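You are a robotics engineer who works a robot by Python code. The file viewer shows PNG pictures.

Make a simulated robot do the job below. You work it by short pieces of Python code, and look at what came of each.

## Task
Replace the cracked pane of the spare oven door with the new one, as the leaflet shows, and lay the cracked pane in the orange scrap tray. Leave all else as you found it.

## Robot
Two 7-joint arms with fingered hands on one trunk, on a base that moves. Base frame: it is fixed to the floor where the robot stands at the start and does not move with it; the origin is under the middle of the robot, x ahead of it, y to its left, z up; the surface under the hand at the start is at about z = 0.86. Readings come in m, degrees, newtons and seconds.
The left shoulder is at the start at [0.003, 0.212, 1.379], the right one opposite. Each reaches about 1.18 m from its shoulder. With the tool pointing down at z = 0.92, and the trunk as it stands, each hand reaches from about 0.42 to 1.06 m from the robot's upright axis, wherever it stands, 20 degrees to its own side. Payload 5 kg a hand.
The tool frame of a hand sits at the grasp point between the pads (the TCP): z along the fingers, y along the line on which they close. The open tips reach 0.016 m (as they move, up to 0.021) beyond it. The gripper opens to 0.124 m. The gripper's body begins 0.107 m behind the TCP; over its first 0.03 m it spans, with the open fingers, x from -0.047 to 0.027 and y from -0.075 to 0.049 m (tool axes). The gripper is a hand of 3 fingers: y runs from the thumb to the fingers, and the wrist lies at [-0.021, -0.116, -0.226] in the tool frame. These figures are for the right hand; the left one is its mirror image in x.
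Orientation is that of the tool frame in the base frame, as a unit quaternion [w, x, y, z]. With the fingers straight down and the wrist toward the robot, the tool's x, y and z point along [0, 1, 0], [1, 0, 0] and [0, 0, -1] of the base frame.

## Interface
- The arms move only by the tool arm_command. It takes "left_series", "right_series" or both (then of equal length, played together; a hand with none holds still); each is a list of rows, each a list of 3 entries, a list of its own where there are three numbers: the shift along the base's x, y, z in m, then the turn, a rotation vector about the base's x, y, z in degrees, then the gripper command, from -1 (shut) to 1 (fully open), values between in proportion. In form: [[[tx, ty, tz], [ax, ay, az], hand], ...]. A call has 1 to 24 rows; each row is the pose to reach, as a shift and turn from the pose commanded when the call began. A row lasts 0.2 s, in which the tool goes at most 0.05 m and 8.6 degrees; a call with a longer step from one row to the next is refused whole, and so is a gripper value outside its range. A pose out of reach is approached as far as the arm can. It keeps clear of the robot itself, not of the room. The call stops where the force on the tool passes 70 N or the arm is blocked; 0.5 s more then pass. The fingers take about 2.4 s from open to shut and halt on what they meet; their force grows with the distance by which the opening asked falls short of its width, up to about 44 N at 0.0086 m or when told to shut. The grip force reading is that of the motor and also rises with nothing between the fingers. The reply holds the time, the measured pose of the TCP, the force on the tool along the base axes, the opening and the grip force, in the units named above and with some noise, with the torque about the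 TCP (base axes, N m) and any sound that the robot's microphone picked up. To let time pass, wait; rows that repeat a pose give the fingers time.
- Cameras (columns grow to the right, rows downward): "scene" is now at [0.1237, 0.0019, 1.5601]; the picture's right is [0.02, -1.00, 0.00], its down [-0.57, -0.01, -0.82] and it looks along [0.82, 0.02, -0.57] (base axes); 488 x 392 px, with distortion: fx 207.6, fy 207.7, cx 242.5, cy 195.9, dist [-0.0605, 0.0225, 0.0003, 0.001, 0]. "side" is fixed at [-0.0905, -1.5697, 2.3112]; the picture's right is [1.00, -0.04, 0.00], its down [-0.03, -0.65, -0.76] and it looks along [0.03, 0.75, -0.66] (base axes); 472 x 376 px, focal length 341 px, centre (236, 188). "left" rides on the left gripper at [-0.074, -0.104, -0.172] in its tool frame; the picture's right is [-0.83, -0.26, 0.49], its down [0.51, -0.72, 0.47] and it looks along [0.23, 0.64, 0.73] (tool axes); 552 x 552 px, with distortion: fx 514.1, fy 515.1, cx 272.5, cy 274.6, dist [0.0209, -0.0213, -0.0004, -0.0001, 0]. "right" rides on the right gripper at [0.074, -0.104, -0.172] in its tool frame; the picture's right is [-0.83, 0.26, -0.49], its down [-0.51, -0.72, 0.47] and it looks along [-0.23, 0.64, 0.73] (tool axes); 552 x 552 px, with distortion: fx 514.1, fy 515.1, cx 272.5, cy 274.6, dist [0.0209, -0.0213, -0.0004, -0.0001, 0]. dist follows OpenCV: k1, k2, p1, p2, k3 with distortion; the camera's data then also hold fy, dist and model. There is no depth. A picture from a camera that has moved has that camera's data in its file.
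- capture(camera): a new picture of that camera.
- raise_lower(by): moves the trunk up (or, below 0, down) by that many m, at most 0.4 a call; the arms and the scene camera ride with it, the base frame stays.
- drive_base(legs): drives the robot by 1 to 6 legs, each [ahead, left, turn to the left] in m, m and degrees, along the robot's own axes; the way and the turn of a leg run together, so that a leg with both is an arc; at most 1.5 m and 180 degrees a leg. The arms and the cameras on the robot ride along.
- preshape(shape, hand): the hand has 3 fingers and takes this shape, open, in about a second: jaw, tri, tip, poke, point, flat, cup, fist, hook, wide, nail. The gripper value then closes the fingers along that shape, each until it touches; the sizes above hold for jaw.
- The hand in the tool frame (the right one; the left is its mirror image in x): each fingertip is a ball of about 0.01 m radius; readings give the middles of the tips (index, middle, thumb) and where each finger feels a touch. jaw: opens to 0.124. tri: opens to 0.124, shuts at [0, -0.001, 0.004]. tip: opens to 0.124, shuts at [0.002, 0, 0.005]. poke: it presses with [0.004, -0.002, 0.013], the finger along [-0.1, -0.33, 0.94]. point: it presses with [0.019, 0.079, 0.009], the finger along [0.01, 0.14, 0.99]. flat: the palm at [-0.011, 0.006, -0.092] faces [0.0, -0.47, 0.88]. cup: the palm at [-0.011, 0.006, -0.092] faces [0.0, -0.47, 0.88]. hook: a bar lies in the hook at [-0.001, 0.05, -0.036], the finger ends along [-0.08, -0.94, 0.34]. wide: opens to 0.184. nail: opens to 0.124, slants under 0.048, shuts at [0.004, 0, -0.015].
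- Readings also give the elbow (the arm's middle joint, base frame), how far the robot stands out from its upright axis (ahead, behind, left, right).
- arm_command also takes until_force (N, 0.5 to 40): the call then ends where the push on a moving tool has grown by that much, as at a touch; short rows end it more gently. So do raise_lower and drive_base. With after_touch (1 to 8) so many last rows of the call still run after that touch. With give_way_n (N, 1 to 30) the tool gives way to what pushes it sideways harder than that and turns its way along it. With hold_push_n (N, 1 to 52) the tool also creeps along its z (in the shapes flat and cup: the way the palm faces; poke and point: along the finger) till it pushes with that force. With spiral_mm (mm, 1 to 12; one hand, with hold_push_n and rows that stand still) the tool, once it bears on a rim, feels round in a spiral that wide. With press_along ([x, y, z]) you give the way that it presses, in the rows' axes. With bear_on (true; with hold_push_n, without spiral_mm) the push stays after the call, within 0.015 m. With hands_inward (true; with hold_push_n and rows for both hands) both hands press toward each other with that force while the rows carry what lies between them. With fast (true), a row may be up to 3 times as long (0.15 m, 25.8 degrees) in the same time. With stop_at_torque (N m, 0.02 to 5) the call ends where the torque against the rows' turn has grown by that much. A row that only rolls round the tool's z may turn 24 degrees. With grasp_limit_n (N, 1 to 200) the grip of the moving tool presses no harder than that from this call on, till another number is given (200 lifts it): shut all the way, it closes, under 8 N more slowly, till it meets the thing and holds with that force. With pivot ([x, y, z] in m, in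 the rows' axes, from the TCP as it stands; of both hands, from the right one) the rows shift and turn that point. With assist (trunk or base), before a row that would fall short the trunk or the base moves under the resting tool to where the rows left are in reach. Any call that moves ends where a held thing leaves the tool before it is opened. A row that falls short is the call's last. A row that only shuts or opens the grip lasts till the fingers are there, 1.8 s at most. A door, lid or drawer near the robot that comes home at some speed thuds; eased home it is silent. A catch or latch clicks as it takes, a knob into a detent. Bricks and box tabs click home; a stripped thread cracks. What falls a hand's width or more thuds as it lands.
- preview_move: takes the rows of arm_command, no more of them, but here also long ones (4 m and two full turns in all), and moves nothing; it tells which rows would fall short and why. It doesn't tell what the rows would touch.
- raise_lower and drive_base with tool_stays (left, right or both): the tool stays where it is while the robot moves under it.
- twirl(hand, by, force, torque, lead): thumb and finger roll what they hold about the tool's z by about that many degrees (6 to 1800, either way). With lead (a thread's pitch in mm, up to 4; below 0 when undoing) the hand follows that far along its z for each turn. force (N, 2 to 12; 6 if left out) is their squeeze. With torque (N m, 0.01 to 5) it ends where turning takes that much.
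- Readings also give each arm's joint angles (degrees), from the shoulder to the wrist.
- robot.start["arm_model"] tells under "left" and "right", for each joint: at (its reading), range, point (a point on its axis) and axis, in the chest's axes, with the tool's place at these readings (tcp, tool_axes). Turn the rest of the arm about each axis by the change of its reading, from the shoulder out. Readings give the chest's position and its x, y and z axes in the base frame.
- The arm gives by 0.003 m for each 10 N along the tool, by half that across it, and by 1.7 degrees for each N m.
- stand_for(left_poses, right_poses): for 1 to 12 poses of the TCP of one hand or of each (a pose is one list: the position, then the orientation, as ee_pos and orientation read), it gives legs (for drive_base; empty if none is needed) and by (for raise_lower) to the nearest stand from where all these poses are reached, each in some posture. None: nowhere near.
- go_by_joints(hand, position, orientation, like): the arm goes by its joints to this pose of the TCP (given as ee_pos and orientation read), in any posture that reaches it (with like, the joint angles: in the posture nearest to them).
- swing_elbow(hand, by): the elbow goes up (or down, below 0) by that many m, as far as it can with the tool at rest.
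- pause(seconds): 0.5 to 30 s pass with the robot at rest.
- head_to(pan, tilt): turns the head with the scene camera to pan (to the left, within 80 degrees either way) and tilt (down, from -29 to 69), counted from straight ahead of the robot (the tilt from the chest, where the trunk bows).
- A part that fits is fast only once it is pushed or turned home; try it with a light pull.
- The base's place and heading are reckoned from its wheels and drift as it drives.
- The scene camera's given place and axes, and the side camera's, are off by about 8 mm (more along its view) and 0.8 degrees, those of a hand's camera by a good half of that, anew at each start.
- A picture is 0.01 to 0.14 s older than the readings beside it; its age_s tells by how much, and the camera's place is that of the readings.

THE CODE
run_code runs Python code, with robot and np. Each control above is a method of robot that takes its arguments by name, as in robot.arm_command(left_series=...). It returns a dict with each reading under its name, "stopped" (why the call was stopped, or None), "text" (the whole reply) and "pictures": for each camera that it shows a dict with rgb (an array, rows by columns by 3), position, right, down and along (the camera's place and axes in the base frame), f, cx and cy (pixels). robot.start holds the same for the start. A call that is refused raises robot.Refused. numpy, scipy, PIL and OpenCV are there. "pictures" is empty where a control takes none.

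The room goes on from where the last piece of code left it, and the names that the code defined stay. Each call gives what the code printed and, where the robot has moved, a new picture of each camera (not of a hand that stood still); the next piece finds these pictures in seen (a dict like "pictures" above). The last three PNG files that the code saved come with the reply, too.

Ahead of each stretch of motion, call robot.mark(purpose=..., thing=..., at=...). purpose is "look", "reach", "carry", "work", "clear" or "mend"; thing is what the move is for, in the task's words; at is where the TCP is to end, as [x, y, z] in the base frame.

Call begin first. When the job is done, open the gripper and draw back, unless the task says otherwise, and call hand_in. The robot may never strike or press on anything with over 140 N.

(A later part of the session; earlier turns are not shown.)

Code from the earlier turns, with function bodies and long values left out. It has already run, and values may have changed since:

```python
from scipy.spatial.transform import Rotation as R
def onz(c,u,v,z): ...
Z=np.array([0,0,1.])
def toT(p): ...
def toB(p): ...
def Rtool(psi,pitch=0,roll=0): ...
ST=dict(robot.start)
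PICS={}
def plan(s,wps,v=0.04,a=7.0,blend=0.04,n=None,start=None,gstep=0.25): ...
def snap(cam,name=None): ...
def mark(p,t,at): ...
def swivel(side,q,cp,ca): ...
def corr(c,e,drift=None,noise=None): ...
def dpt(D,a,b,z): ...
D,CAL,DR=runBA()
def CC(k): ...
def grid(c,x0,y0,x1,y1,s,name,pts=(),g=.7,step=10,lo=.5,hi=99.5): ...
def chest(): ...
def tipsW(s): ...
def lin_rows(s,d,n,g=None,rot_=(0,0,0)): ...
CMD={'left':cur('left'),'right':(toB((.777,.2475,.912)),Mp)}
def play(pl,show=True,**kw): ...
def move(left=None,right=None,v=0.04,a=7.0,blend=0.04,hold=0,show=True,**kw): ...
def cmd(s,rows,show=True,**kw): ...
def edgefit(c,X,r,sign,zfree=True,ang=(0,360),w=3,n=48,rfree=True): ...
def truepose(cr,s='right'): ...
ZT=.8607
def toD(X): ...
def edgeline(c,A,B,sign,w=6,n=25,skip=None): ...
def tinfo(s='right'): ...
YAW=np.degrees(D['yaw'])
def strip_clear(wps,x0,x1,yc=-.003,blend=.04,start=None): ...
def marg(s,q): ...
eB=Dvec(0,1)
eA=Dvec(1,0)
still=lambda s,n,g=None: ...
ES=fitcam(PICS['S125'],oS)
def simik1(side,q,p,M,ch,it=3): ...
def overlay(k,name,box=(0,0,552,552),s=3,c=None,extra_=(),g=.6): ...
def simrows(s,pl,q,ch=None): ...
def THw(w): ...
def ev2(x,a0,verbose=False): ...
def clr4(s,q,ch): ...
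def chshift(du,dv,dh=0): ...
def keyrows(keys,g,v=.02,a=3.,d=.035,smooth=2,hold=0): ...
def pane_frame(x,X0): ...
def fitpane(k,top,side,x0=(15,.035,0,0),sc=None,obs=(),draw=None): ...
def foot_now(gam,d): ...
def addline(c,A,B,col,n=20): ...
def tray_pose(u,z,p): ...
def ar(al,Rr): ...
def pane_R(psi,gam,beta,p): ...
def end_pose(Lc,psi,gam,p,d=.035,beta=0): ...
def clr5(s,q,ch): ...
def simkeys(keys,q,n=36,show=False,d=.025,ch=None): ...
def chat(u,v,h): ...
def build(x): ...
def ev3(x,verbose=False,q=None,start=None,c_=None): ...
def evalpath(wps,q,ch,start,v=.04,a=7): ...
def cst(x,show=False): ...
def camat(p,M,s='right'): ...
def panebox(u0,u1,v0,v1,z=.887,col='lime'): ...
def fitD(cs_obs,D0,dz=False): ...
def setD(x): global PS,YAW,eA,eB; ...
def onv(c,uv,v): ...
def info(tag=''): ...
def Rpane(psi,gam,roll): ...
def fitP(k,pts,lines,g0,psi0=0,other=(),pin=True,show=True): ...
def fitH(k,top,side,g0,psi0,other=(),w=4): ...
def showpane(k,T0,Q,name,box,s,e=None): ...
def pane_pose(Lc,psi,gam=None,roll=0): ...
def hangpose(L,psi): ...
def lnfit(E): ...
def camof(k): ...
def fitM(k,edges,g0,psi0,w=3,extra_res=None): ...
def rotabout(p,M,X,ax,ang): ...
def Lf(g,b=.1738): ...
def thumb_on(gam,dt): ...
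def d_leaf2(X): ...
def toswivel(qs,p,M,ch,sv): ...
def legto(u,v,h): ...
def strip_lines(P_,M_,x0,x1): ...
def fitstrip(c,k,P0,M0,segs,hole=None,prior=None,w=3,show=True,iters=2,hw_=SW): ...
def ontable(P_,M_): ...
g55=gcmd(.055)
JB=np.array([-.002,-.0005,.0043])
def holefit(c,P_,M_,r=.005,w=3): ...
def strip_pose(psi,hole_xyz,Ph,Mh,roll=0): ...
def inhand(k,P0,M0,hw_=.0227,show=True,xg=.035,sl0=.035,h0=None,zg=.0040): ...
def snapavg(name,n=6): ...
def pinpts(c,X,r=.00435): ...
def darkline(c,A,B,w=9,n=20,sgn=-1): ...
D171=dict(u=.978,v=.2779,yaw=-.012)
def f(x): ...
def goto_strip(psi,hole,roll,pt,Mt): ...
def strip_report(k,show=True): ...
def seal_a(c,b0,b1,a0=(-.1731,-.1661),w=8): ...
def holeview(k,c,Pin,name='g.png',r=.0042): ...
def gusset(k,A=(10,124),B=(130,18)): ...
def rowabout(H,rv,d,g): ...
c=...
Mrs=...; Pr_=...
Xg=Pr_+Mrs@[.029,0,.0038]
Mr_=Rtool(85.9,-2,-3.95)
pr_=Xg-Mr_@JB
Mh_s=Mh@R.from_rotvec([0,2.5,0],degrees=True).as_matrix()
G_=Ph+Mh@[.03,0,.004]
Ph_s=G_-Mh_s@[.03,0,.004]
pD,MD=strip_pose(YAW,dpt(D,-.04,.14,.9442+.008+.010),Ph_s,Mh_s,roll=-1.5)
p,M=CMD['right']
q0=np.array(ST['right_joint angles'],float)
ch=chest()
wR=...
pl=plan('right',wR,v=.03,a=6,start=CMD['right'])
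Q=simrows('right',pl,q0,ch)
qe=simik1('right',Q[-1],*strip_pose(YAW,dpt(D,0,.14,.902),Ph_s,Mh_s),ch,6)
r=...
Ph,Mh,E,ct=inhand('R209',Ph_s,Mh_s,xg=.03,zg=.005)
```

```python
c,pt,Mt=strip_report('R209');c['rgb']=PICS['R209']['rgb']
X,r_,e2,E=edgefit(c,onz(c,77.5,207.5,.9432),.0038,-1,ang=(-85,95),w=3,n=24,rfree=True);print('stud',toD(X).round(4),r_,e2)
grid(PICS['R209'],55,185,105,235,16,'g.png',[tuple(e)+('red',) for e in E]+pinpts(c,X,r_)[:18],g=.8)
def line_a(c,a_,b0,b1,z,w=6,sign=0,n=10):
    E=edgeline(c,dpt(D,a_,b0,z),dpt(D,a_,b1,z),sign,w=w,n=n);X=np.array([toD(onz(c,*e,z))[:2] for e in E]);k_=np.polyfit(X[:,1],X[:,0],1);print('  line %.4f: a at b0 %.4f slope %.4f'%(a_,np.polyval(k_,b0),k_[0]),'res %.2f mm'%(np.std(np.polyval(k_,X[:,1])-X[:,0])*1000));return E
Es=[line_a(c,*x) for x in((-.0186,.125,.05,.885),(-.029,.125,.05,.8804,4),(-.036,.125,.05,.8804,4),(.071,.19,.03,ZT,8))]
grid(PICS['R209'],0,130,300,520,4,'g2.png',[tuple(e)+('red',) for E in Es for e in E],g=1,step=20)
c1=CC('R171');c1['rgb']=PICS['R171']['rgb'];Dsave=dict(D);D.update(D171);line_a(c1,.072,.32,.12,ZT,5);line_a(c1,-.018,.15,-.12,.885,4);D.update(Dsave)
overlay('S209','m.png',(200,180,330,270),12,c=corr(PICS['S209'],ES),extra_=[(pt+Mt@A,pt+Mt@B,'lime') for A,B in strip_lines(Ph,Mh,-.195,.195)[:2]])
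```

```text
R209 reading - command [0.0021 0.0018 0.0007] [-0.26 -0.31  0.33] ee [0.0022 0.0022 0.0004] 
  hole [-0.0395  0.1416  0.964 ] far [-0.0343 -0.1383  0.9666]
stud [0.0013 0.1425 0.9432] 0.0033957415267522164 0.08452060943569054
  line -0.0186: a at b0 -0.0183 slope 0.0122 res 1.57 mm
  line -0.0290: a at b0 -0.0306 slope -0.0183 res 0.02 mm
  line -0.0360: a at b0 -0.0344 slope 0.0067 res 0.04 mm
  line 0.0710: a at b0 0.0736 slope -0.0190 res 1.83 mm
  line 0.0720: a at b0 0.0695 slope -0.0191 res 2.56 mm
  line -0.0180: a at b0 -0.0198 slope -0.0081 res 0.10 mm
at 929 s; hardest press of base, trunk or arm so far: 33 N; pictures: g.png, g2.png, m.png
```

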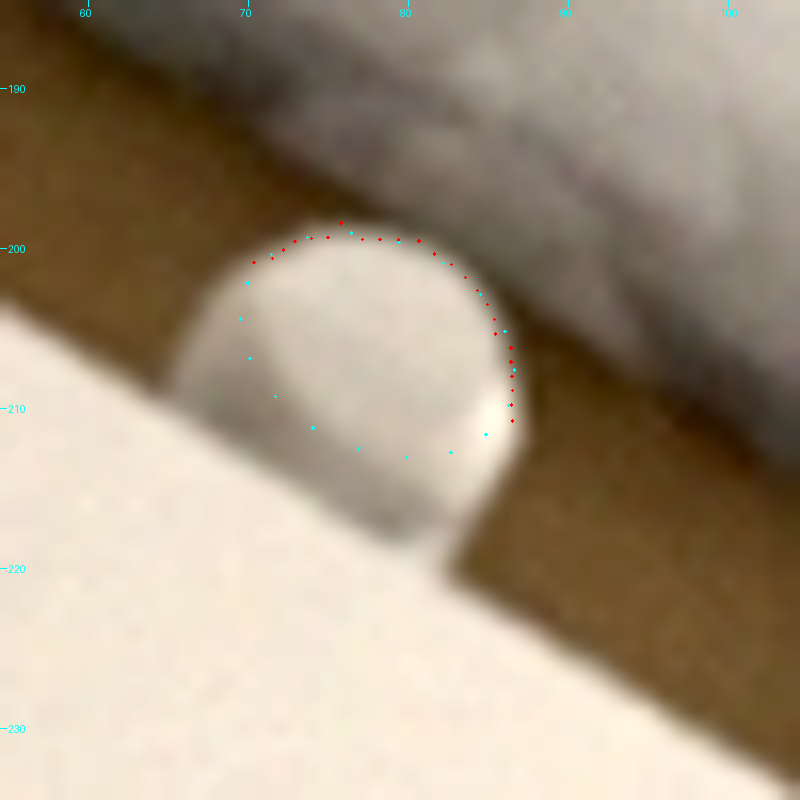

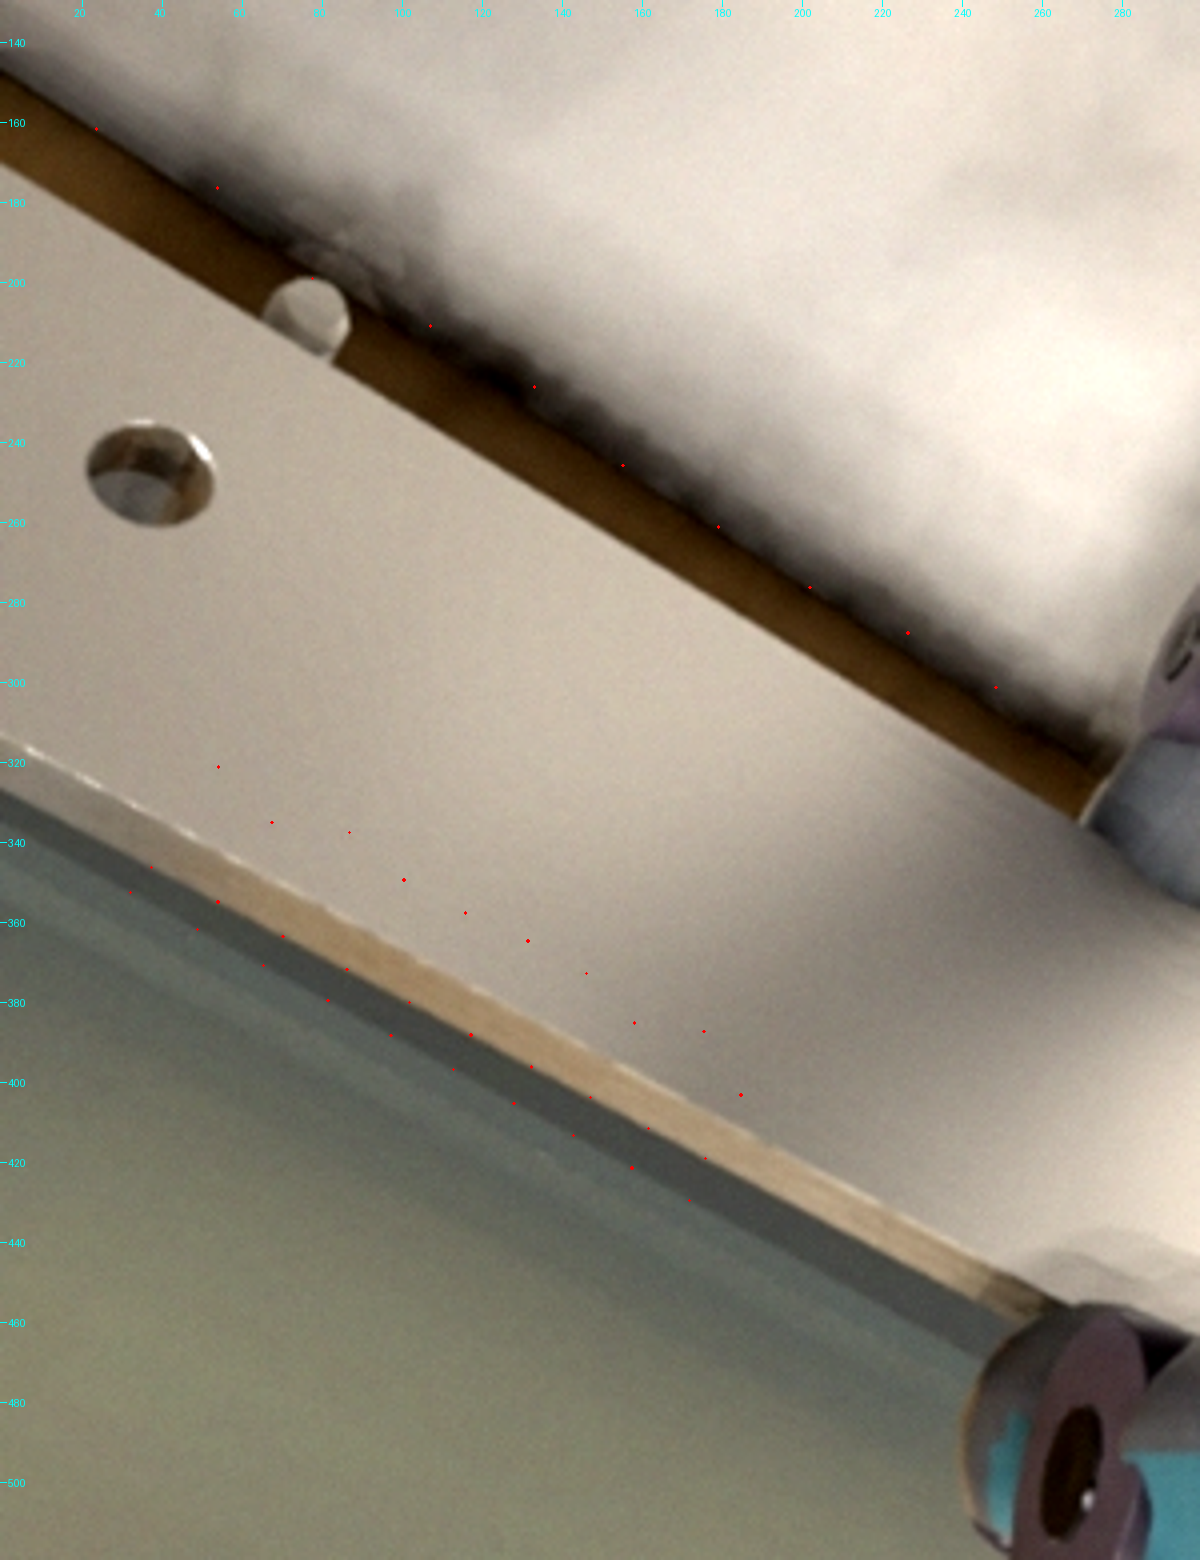

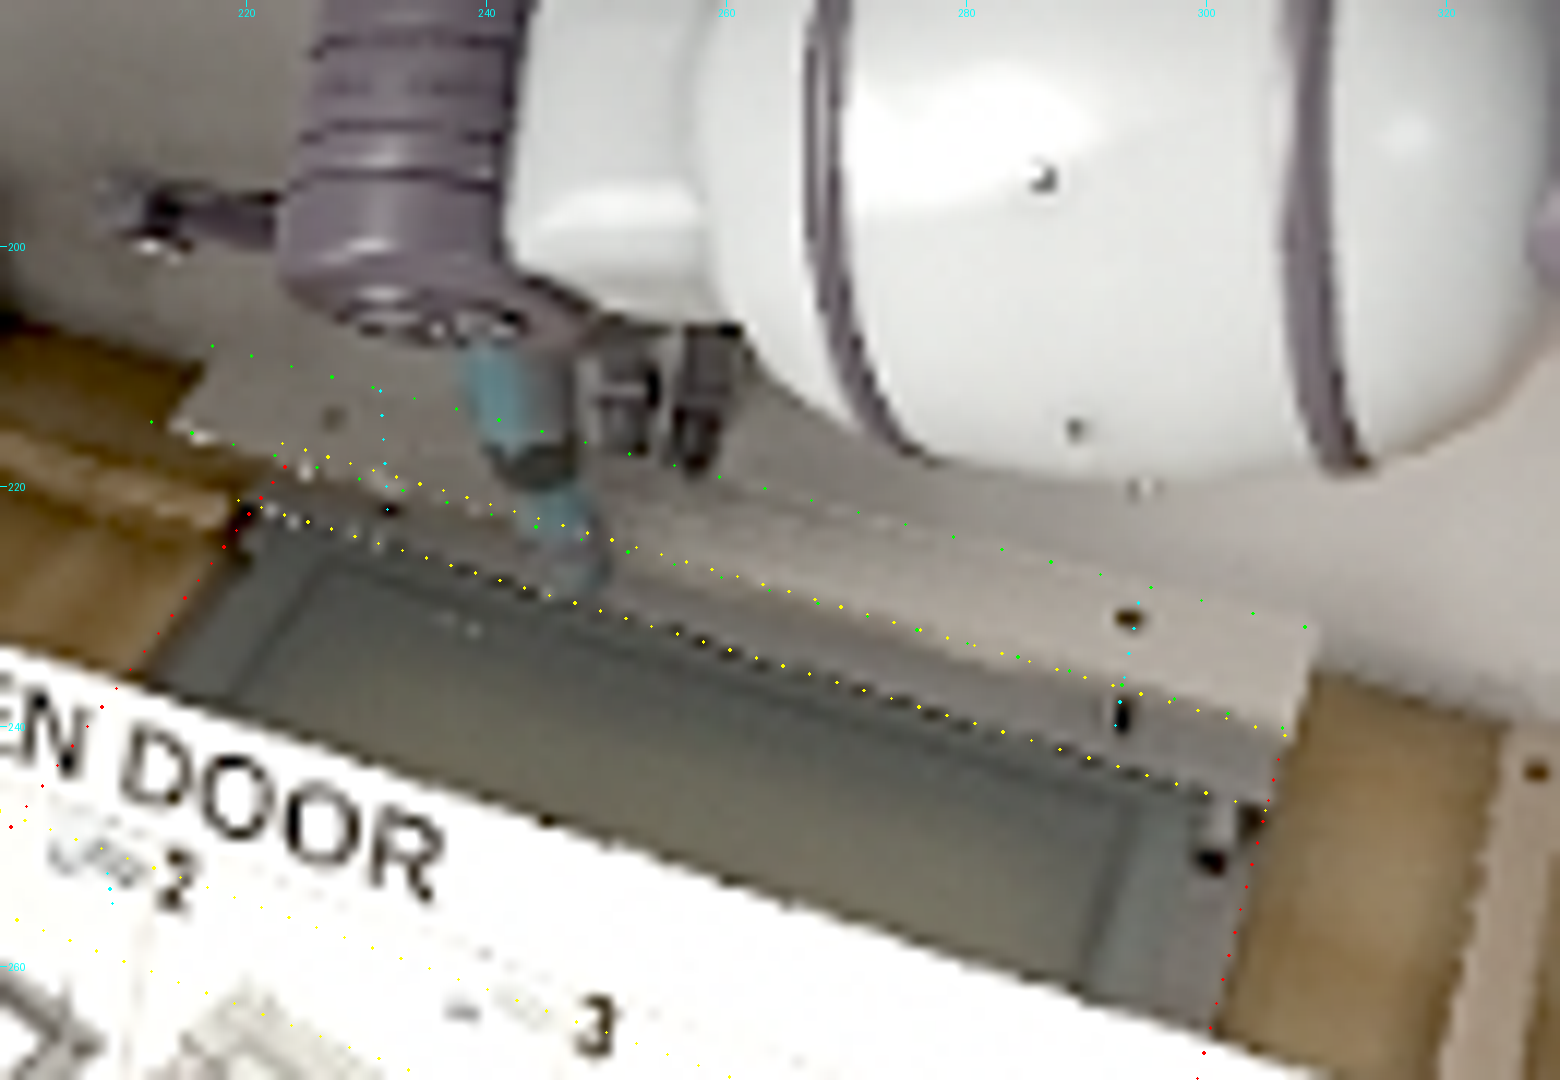

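```python
StL=dpt(D,.001,.1425,.9442);p,M=CMD['right'];H=pt+Mt@(Ph+Mh@[.14,.0035,0])
Rm=R.from_euler('z',-.98,degrees=True).as_matrix();pD=p+(StL+Z*.0103+Rm@(pt-H)-pt);MD=Rm@M;print(toT(pD-p))
mark('carry','rear strip',pD)
r=move(right=[(pD+Z*.005,MD,-1),(pD,MD,-1)],v=.009,a=1.5,blend=.004,hold=3);snap('right','R210');snap('scene','S210')
Ph,Mh,E,ct=inhand('R210',Ph,Mh,xg=.03,zg=.005);c,pt,Mt=strip_report('R210');c['rgb']=PICS['R210']['rgb']
Es=[line_a(c,*x) for x in((-.0186,.12,.05,.885,5),(-.028,.12,.05,.8804,5),(-.035,.12,.05,.8804,5))];holeview('R210',c,StL,r=.0033)
grid(PICS['R210'],0,130,300,520,4,'g2.png',[tuple(e)+('red',) for E in Es for e in E],g=1,step=20)
```

```text
[ 0.0386  0.0005 -0.0095]
t 931.9 stopped: None {}
  right T [0.9782 0.311  0.9563] F [-0.2  2.  -0.4] w 0.038 gf 20.0 q [87.7, 20.5, -101.5, 82.2, 42.8, -79.3, 94.6] elb [ 0.785 -0.114  1.299]
  extra {'left_mean force': [0.19, -0.1, -0.09], 'right_mean force': [-0.22, 0.0, -1.13], 'right_touch': [[0.0089, 0.0207, 0.0045], [-0.0162, 0.0213, 0.0047], [0.0007, -0.0237, 0.004]], 'hardest press of base, trunk or arm so far': '33 N'}
R210 hole px [ 37.5 248.1] -0.65 0.06 hole in tool [108.81   2.02  -5.24] far hole [-170.68    1.31   11.68] rotvec [1.79 3.46 0.09]
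R210 reading - command [0.0013 0.0019 0.0008] [-0.25 -0.27  0.43] ee [ 0.0004  0.0012 -0.0001] 
  hole [0.0006 0.1427 0.9539] far [-0.0014 -0.1372  0.959 ]
  line -0.0186: a at b0 -0.0186 slope 0.0019 res 0.67 mm
  line -0.0280: a at b0 -0.0282 slope 0.0055 res 0.04 mm
  line -0.0350: a at b0 -0.0353 slope 0.0036 res 0.03 mm
at 932 s; hardest press of base, trunk or arm so far: 33 N; pictures: scene, right, side, g.png, g2.png
```

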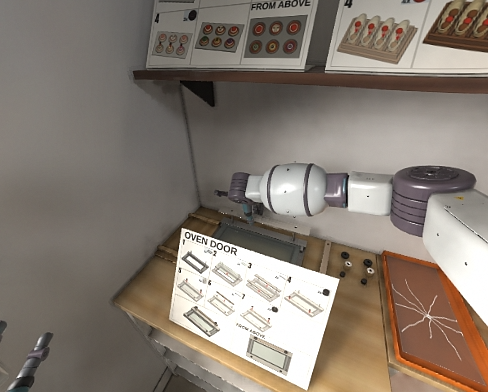

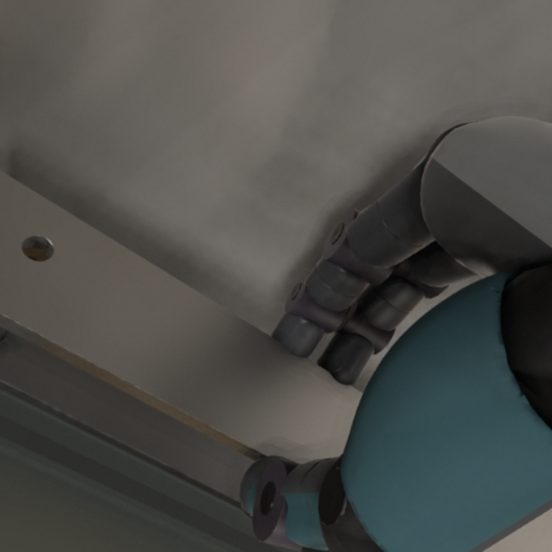

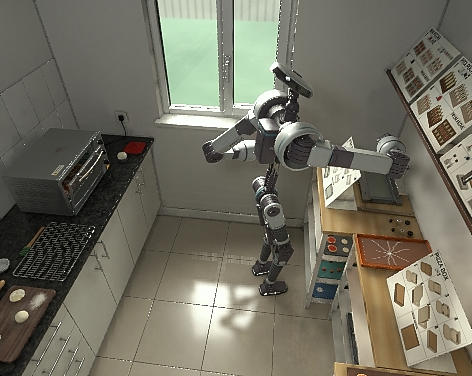

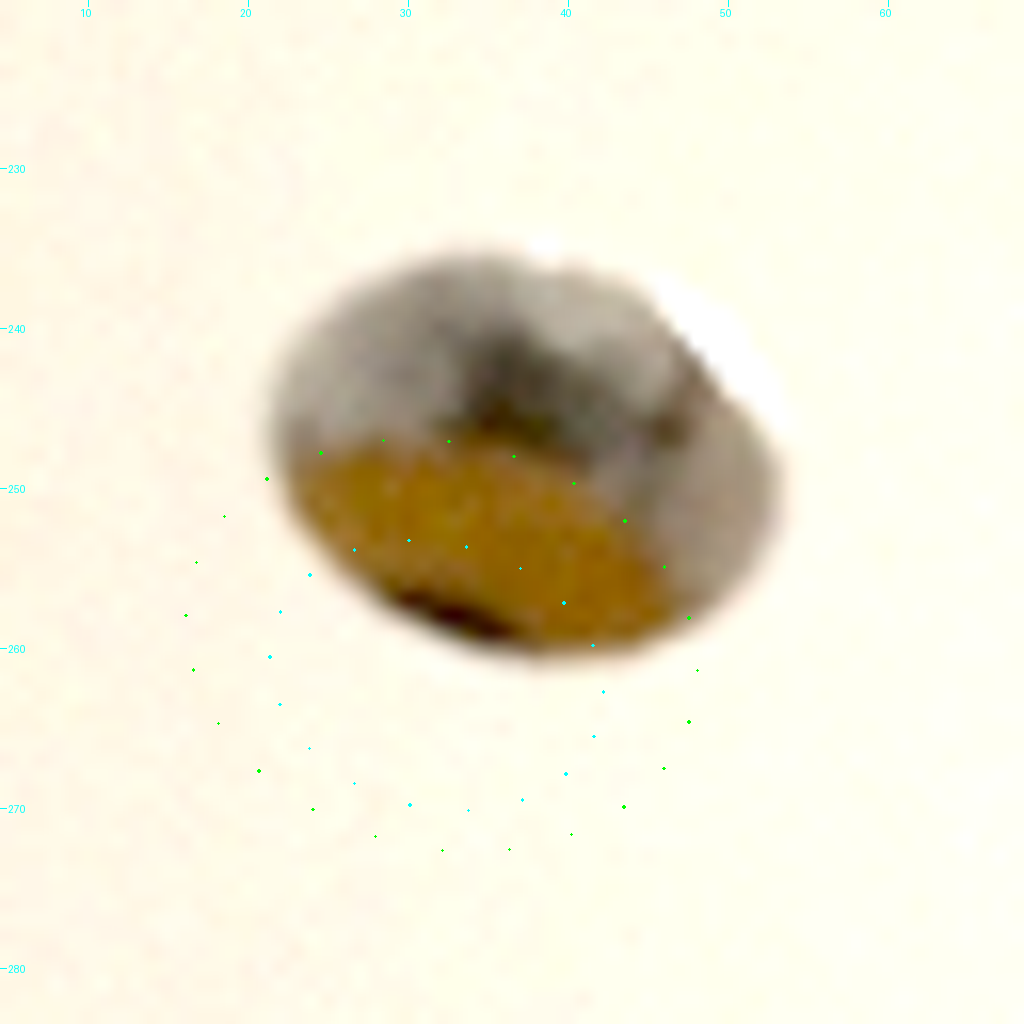

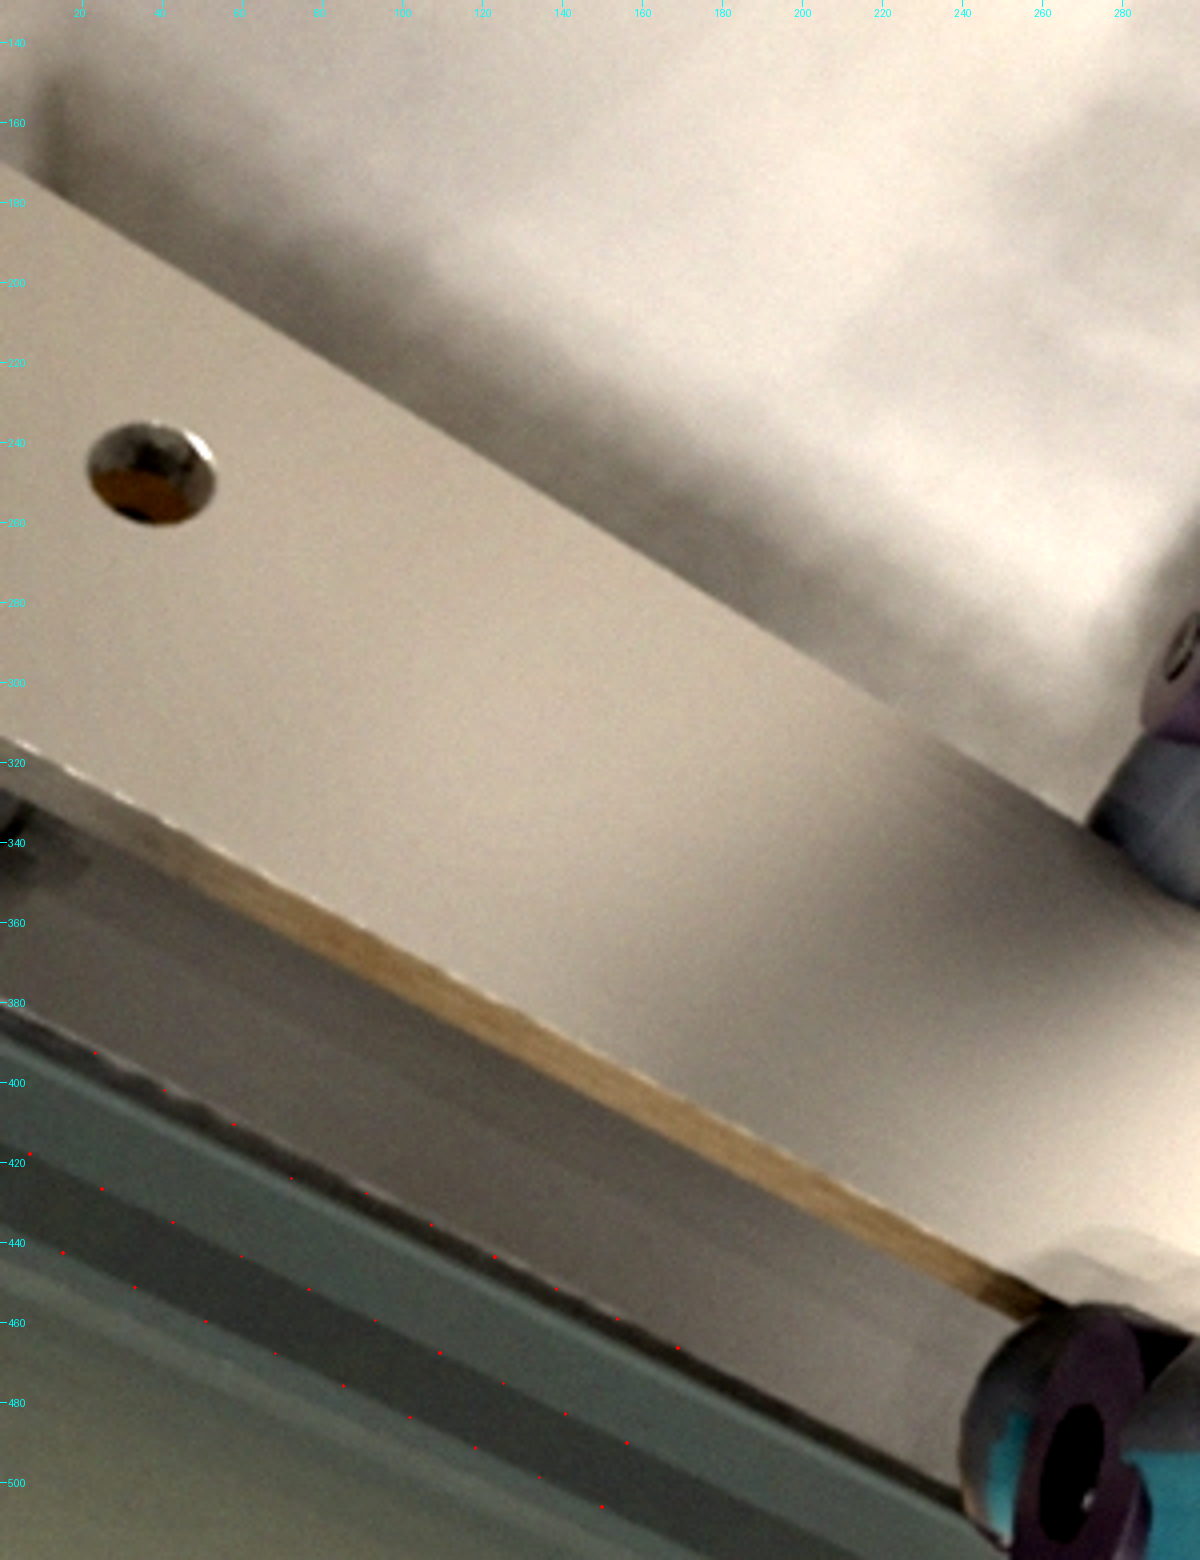

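```python
mark('carry','rear strip',CMD['right'][0]-Z*.007)
r=cmd('right',[[-Z*z_-eA*.0003,[0,0,0],-1] for z_ in(.0014,.0028,.0042,.0056,.007,.007,.007)],until_force=3);snap('right','R211');snap('scene','S211');tinfo()
Ph,Mh,E,ct=inhand('R211',Ph,Mh,xg=.03,zg=.005);c,pt,Mt=strip_report('R211');c['rgb']=PICS['R211']['rgb']
Es=[line_a(c,*x) for x in((-.028,.12,.05,.8804,5),(-.035,.12,.05,.8804,5))];holeview('R211',c,StL,r=.0033)
grid(PICS['S211'],275,205,320,255,20,'g2.png')
```

```text
t 933.4 stopped: None {}
  right T [0.9793 0.3114 0.9504] F [-0.4 -0.5 -0.8] w 0.038 gf 20.1 q [87.2, 20.4, -101.6, 81.9, 42.3, -79.1, 94.8] elb [ 0.783 -0.107  1.297]
  extra {'left_mean force': [0.15, 0.14, -0.35], 'right_mean force': [0.14, 0.05, -1.51], 'right_touch': [[0.0077, 0.021, 0.0045], [-0.0165, 0.0212, 0.0055], [0.0006, -0.024, 0.0035]], 'hardest press of base, trunk or arm so far': '33 N'}
  tips [[9.5, 27.9, 5.4], [-15.9, 28.7, 4.4], [1.1, -31.9, 3.0]] touch rel [[-1.8, -6.9, -0.9], [-0.6, -7.5, 1.1], [-0.5, 7.9, 0.5]] torque [ 0.05 -0.01  0.01]
R211 hole px [ 37.4 248.2] -0.61 0.12 hole in tool [108.82   2.06  -5.14] far hole [-170.69    1.31   11.47] rotvec [1.73 3.4  0.1 ]
R211 reading - command [0.0017 0.0012 0.0008] [-0.11 -0.33  0.4 ] ee [0.0018 0.0016 0.001 ] 
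  hole [0.0007 0.142  0.9471] far [-0.0014 -0.1379  0.9518]
  line -0.0280: a at b0 -0.0274 slope 0.0063 res 0.05 mm
  line -0.0350: a at b0 -0.0345 slope 0.0055 res 0.03 mm
at 933 s; hardest press of base, trunk or arm so far: 33 N; pictures: scene, right, side, g.png, g2.png
```

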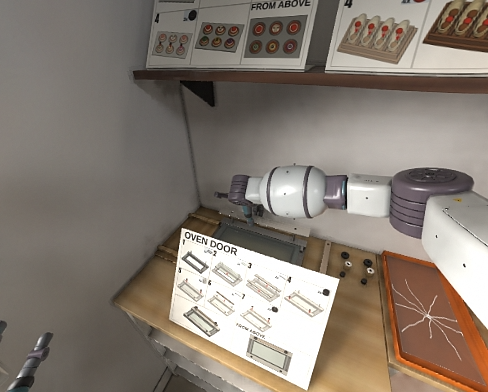

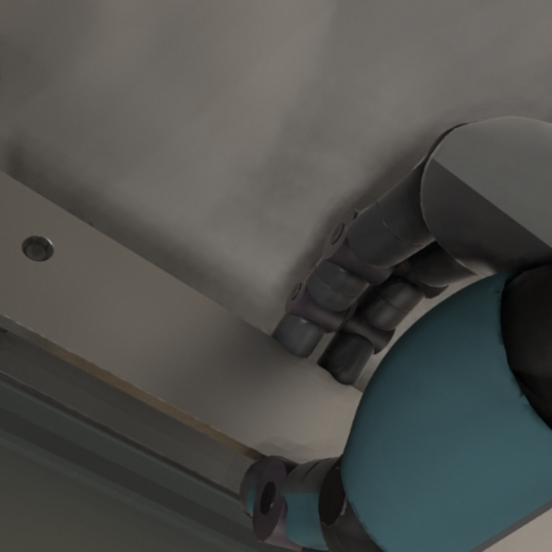

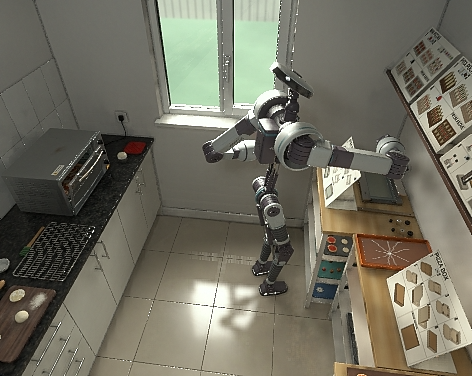

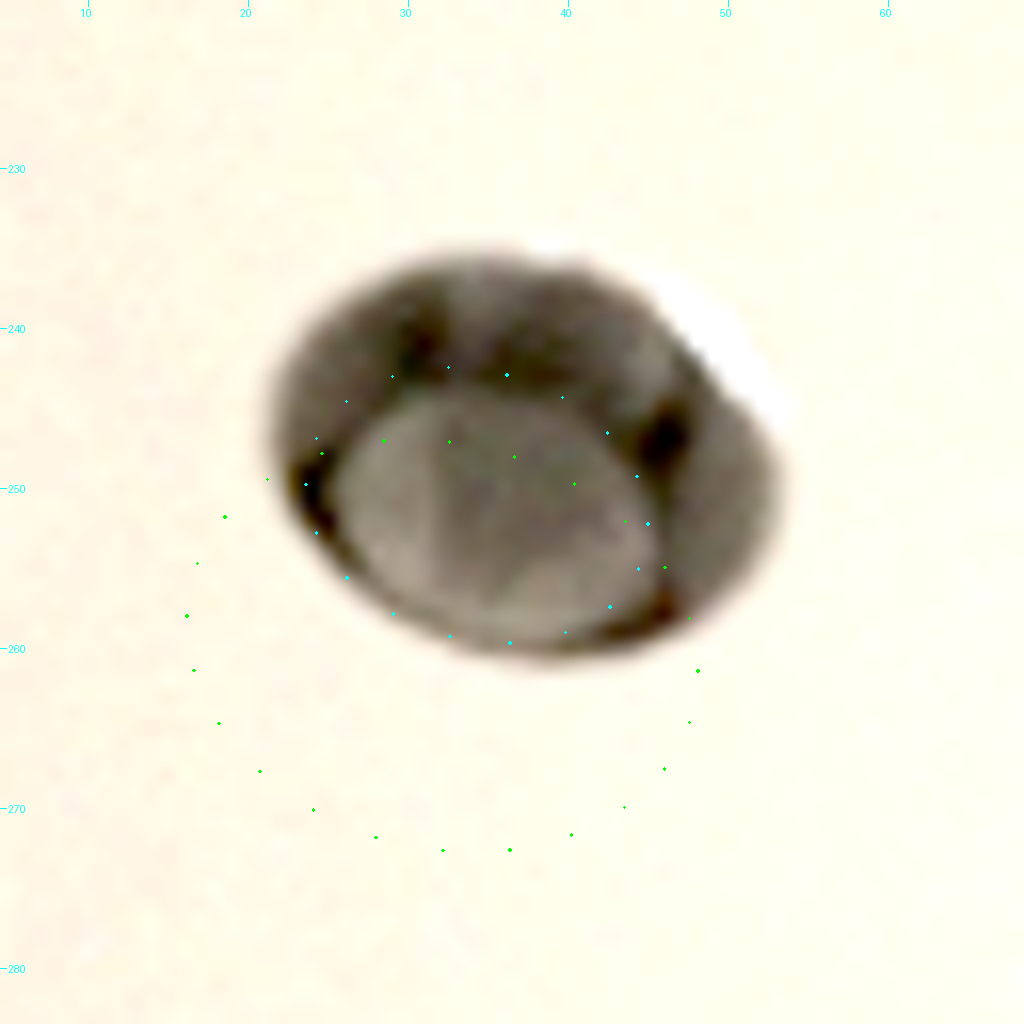

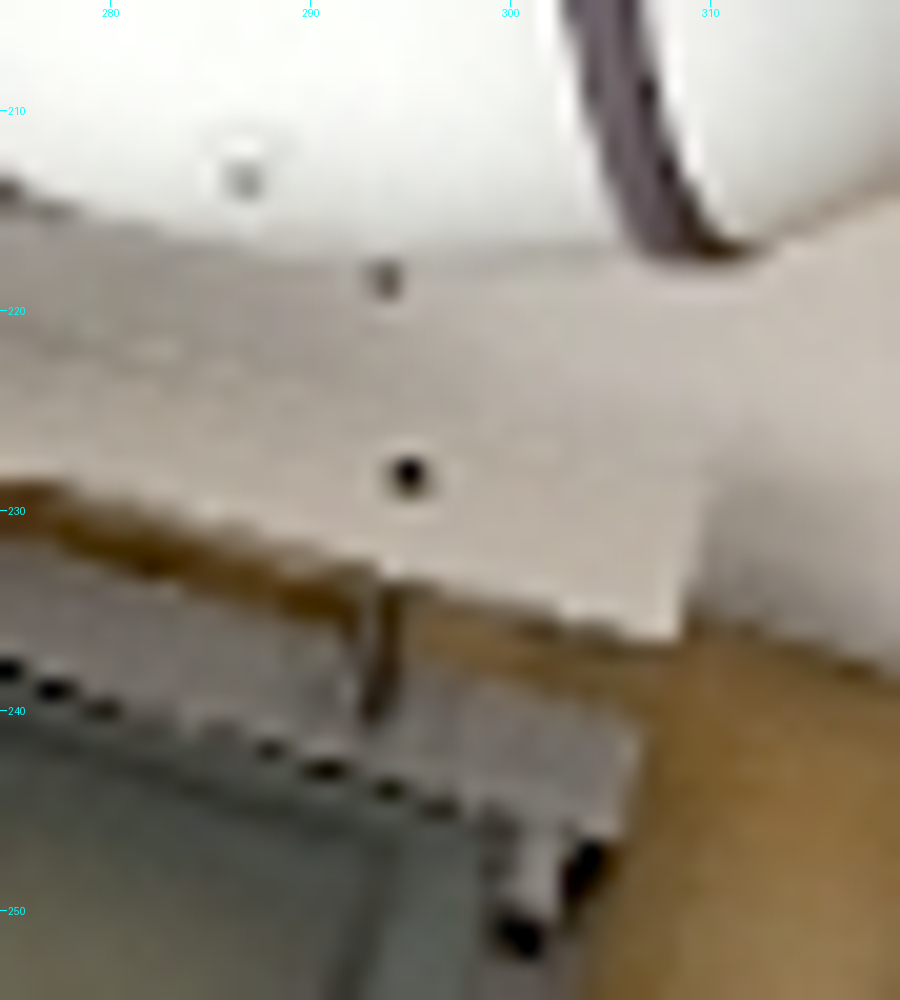

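```python
p,M=CMD['right'];H=p+M@(Ph+Mh@[.14,.0035,.004]);print(R.from_rotvec(eA*1,degrees=True).apply(-eB*.28)[2])
rows=[rowabout(H,eA*1.3*f+Z*.2*min(1,4*f),-Z*.005*f,-1) for f in(.12,.25,.4,.55,.7,.85,1,1,1)]
r=cmd('right',rows,until_force=4);snap('right','R212');snap('scene','S212');tinfo()
Ph,Mh,E,ct=inhand('R212',Ph,Mh,xg=.03,zg=.005);c,pt,Mt=strip_report('R212');c['rgb']=PICS['R212']['rgb']
Es=[line_a(c,*x) for x in((-.028,.12,.05,.8804,5),(-.035,.12,.05,.8804,5))]
grid(PICS['S212'],275,205,320,255,20,'g2.png')
```

```text
-0.004886673802439384
t 935.4 stopped: None {}
  right T [0.979  0.3113 0.9441] F [-0.1  0.1 -1.5] w 0.038 gf 19.8 q [86.5, 20.9, -101.3, 82.1, 41.4, -77.9, 95.6] elb [ 0.785 -0.113  1.29 ]
  extra {'left_mean force': [-0.31, -0.07, 0.04], 'right_mean force': [-0.02, 0.21, -0.9], 'right_touch': [[0.0081, 0.0209, 0.0048], [-0.0159, 0.0202, 0.0048], [0.0005, -0.024, 0.0035]], 'hardest press of base, trunk or arm so far': '33 N'}
  tips [[9.5, 27.9, 5.4], [-15.2, 27.1, 5.0], [1.1, -31.9, 3.0]] touch rel [[-1.4, -7.0, -0.6], [-0.7, -6.9, -0.2], [-0.6, 7.9, 0.5]] torque [ 0.02  0.   -0.02]
R212 hole px [ 37.7 247.6] -0.48 0.22 hole in tool [108.85   2.22  -5.23] far hole [-170.65    0.81   11.34] rotvec [1.68 3.4  0.24]
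R212 reading - command [0.0014 0.001  0.0021] [-0.15 -0.35  0.21] ee [0.0012 0.0017 0.0022] 
  hole [0.001  0.1418 0.9434] far [-0.0018 -0.1382  0.942 ]
  line -0.0280: a at b0 -0.0277 slope 0.0059 res 0.05 mm
  line -0.0350: a at b0 -0.0348 slope 0.0070 res 0.03 mm
at 935 s; hardest press of base, trunk or arm so far: 33 N; pictures: scene, right, side, g2.png
```

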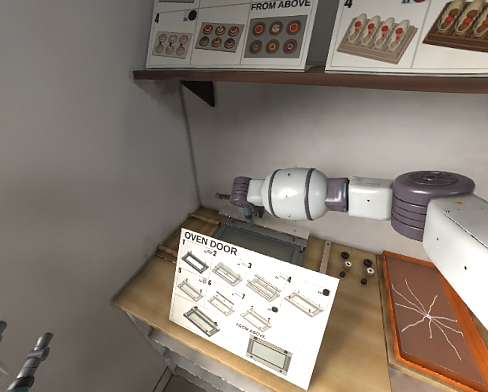

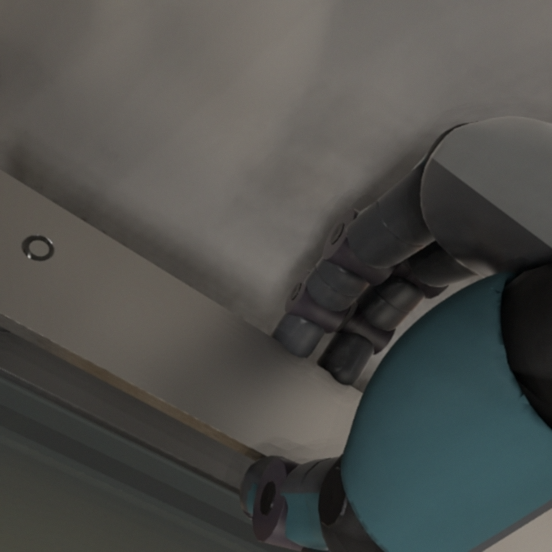

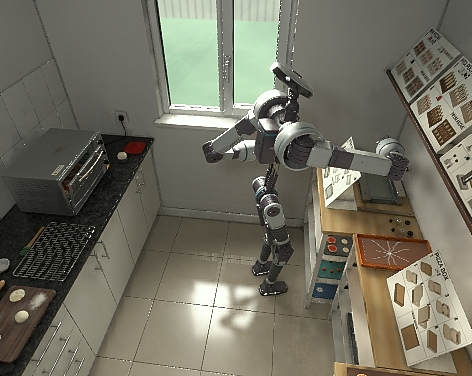

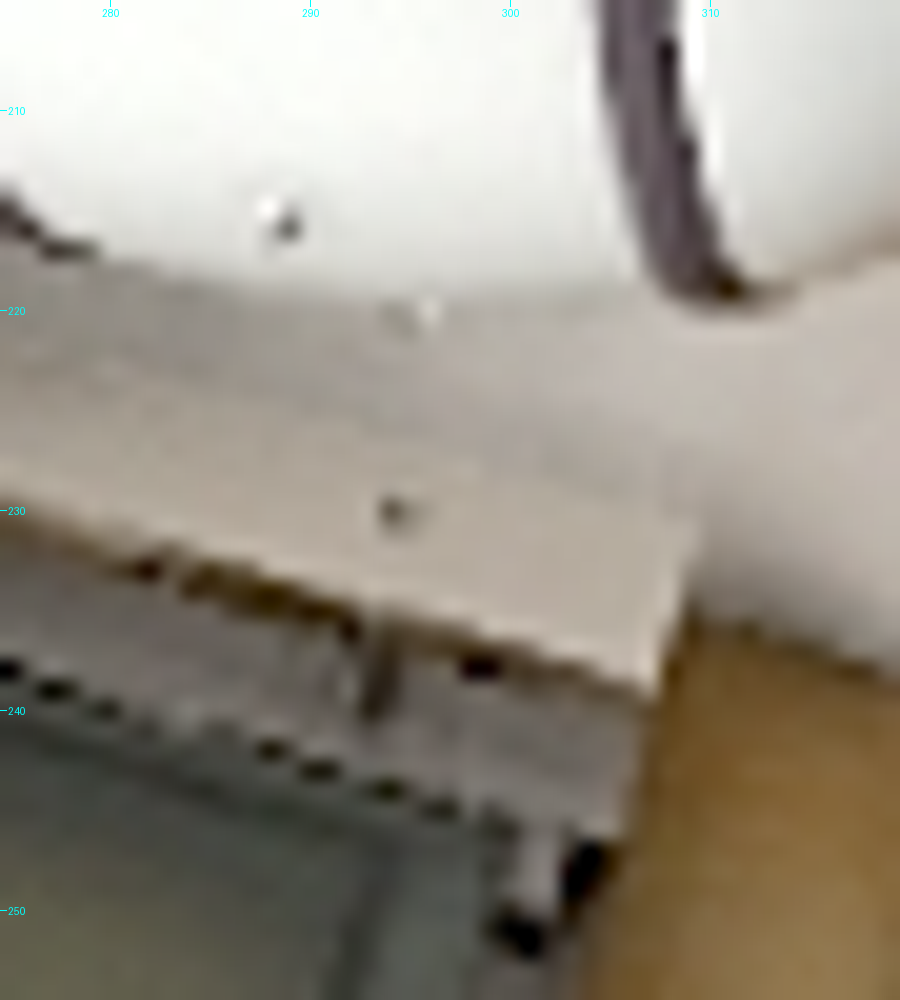

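```python
mark('carry','rear strip',CMD['right'][0]-Z*.041)
r=cmd('right',lin_rows('right',-Z*.041,11),until_force=5);snap('right','R213');tinfo()
Ph,Mh,E,ct=inhand('R213',Ph,Mh,xg=.03,zg=.005);c,pt,Mt=strip_report('R213');print([toT(x).round(4) for x in tipsW('right')])
```

```text
t 937.9 stopped: None {}
  right T [0.9779 0.3108 0.9021] F [ 1.5 -0.6 -0.6] w 0.0377 gf 19.8 q [83.9, 19.7, -102.4, 79.5, 39.4, -75.6, 96.8] elb [ 0.778 -0.109  1.268]
  extra {'right_touch': [[0.0075, 0.0203, 0.0049], [-0.0158, 0.0215, 0.0057], [0.0006, -0.0242, 0.0042]], 'hardest press of base, trunk or arm so far': '33 N'}
  tips [[7.9, 28.1, 5.6], [-16.0, 29.6, 5.2], [-0.3, -31.2, 2.9]] touch rel [[-0.4, -7.8, -0.7], [0.2, -8.1, 0.5], [0.9, 7.0, 1.3]] torque [0.03 0.04 0.  ]
R213 hole px [ 40.3 244. ] 0.1 0.22 hole in tool [108.32   1.99  -8.17] far hole [-170.6     2.05   16.38] rotvec [ 1.98  5.03 -0.1 ]
R213 reading - command [0.0003 0.0019 0.0007] [-0.2  -0.23  0.16] ee [0.     0.0012 0.0012] 
  hole [-0.0004  0.1423  0.9039] far [-0.0016 -0.1375  0.8948]
[array([1.0063, 0.318 , 0.8974]), array([1.0074, 0.2941, 0.8991]), array([0.9468, 0.3109, 0.8978])]
at 938 s; hardest press of base, trunk or arm so far: 33 N; pictures: scene, right, side
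```

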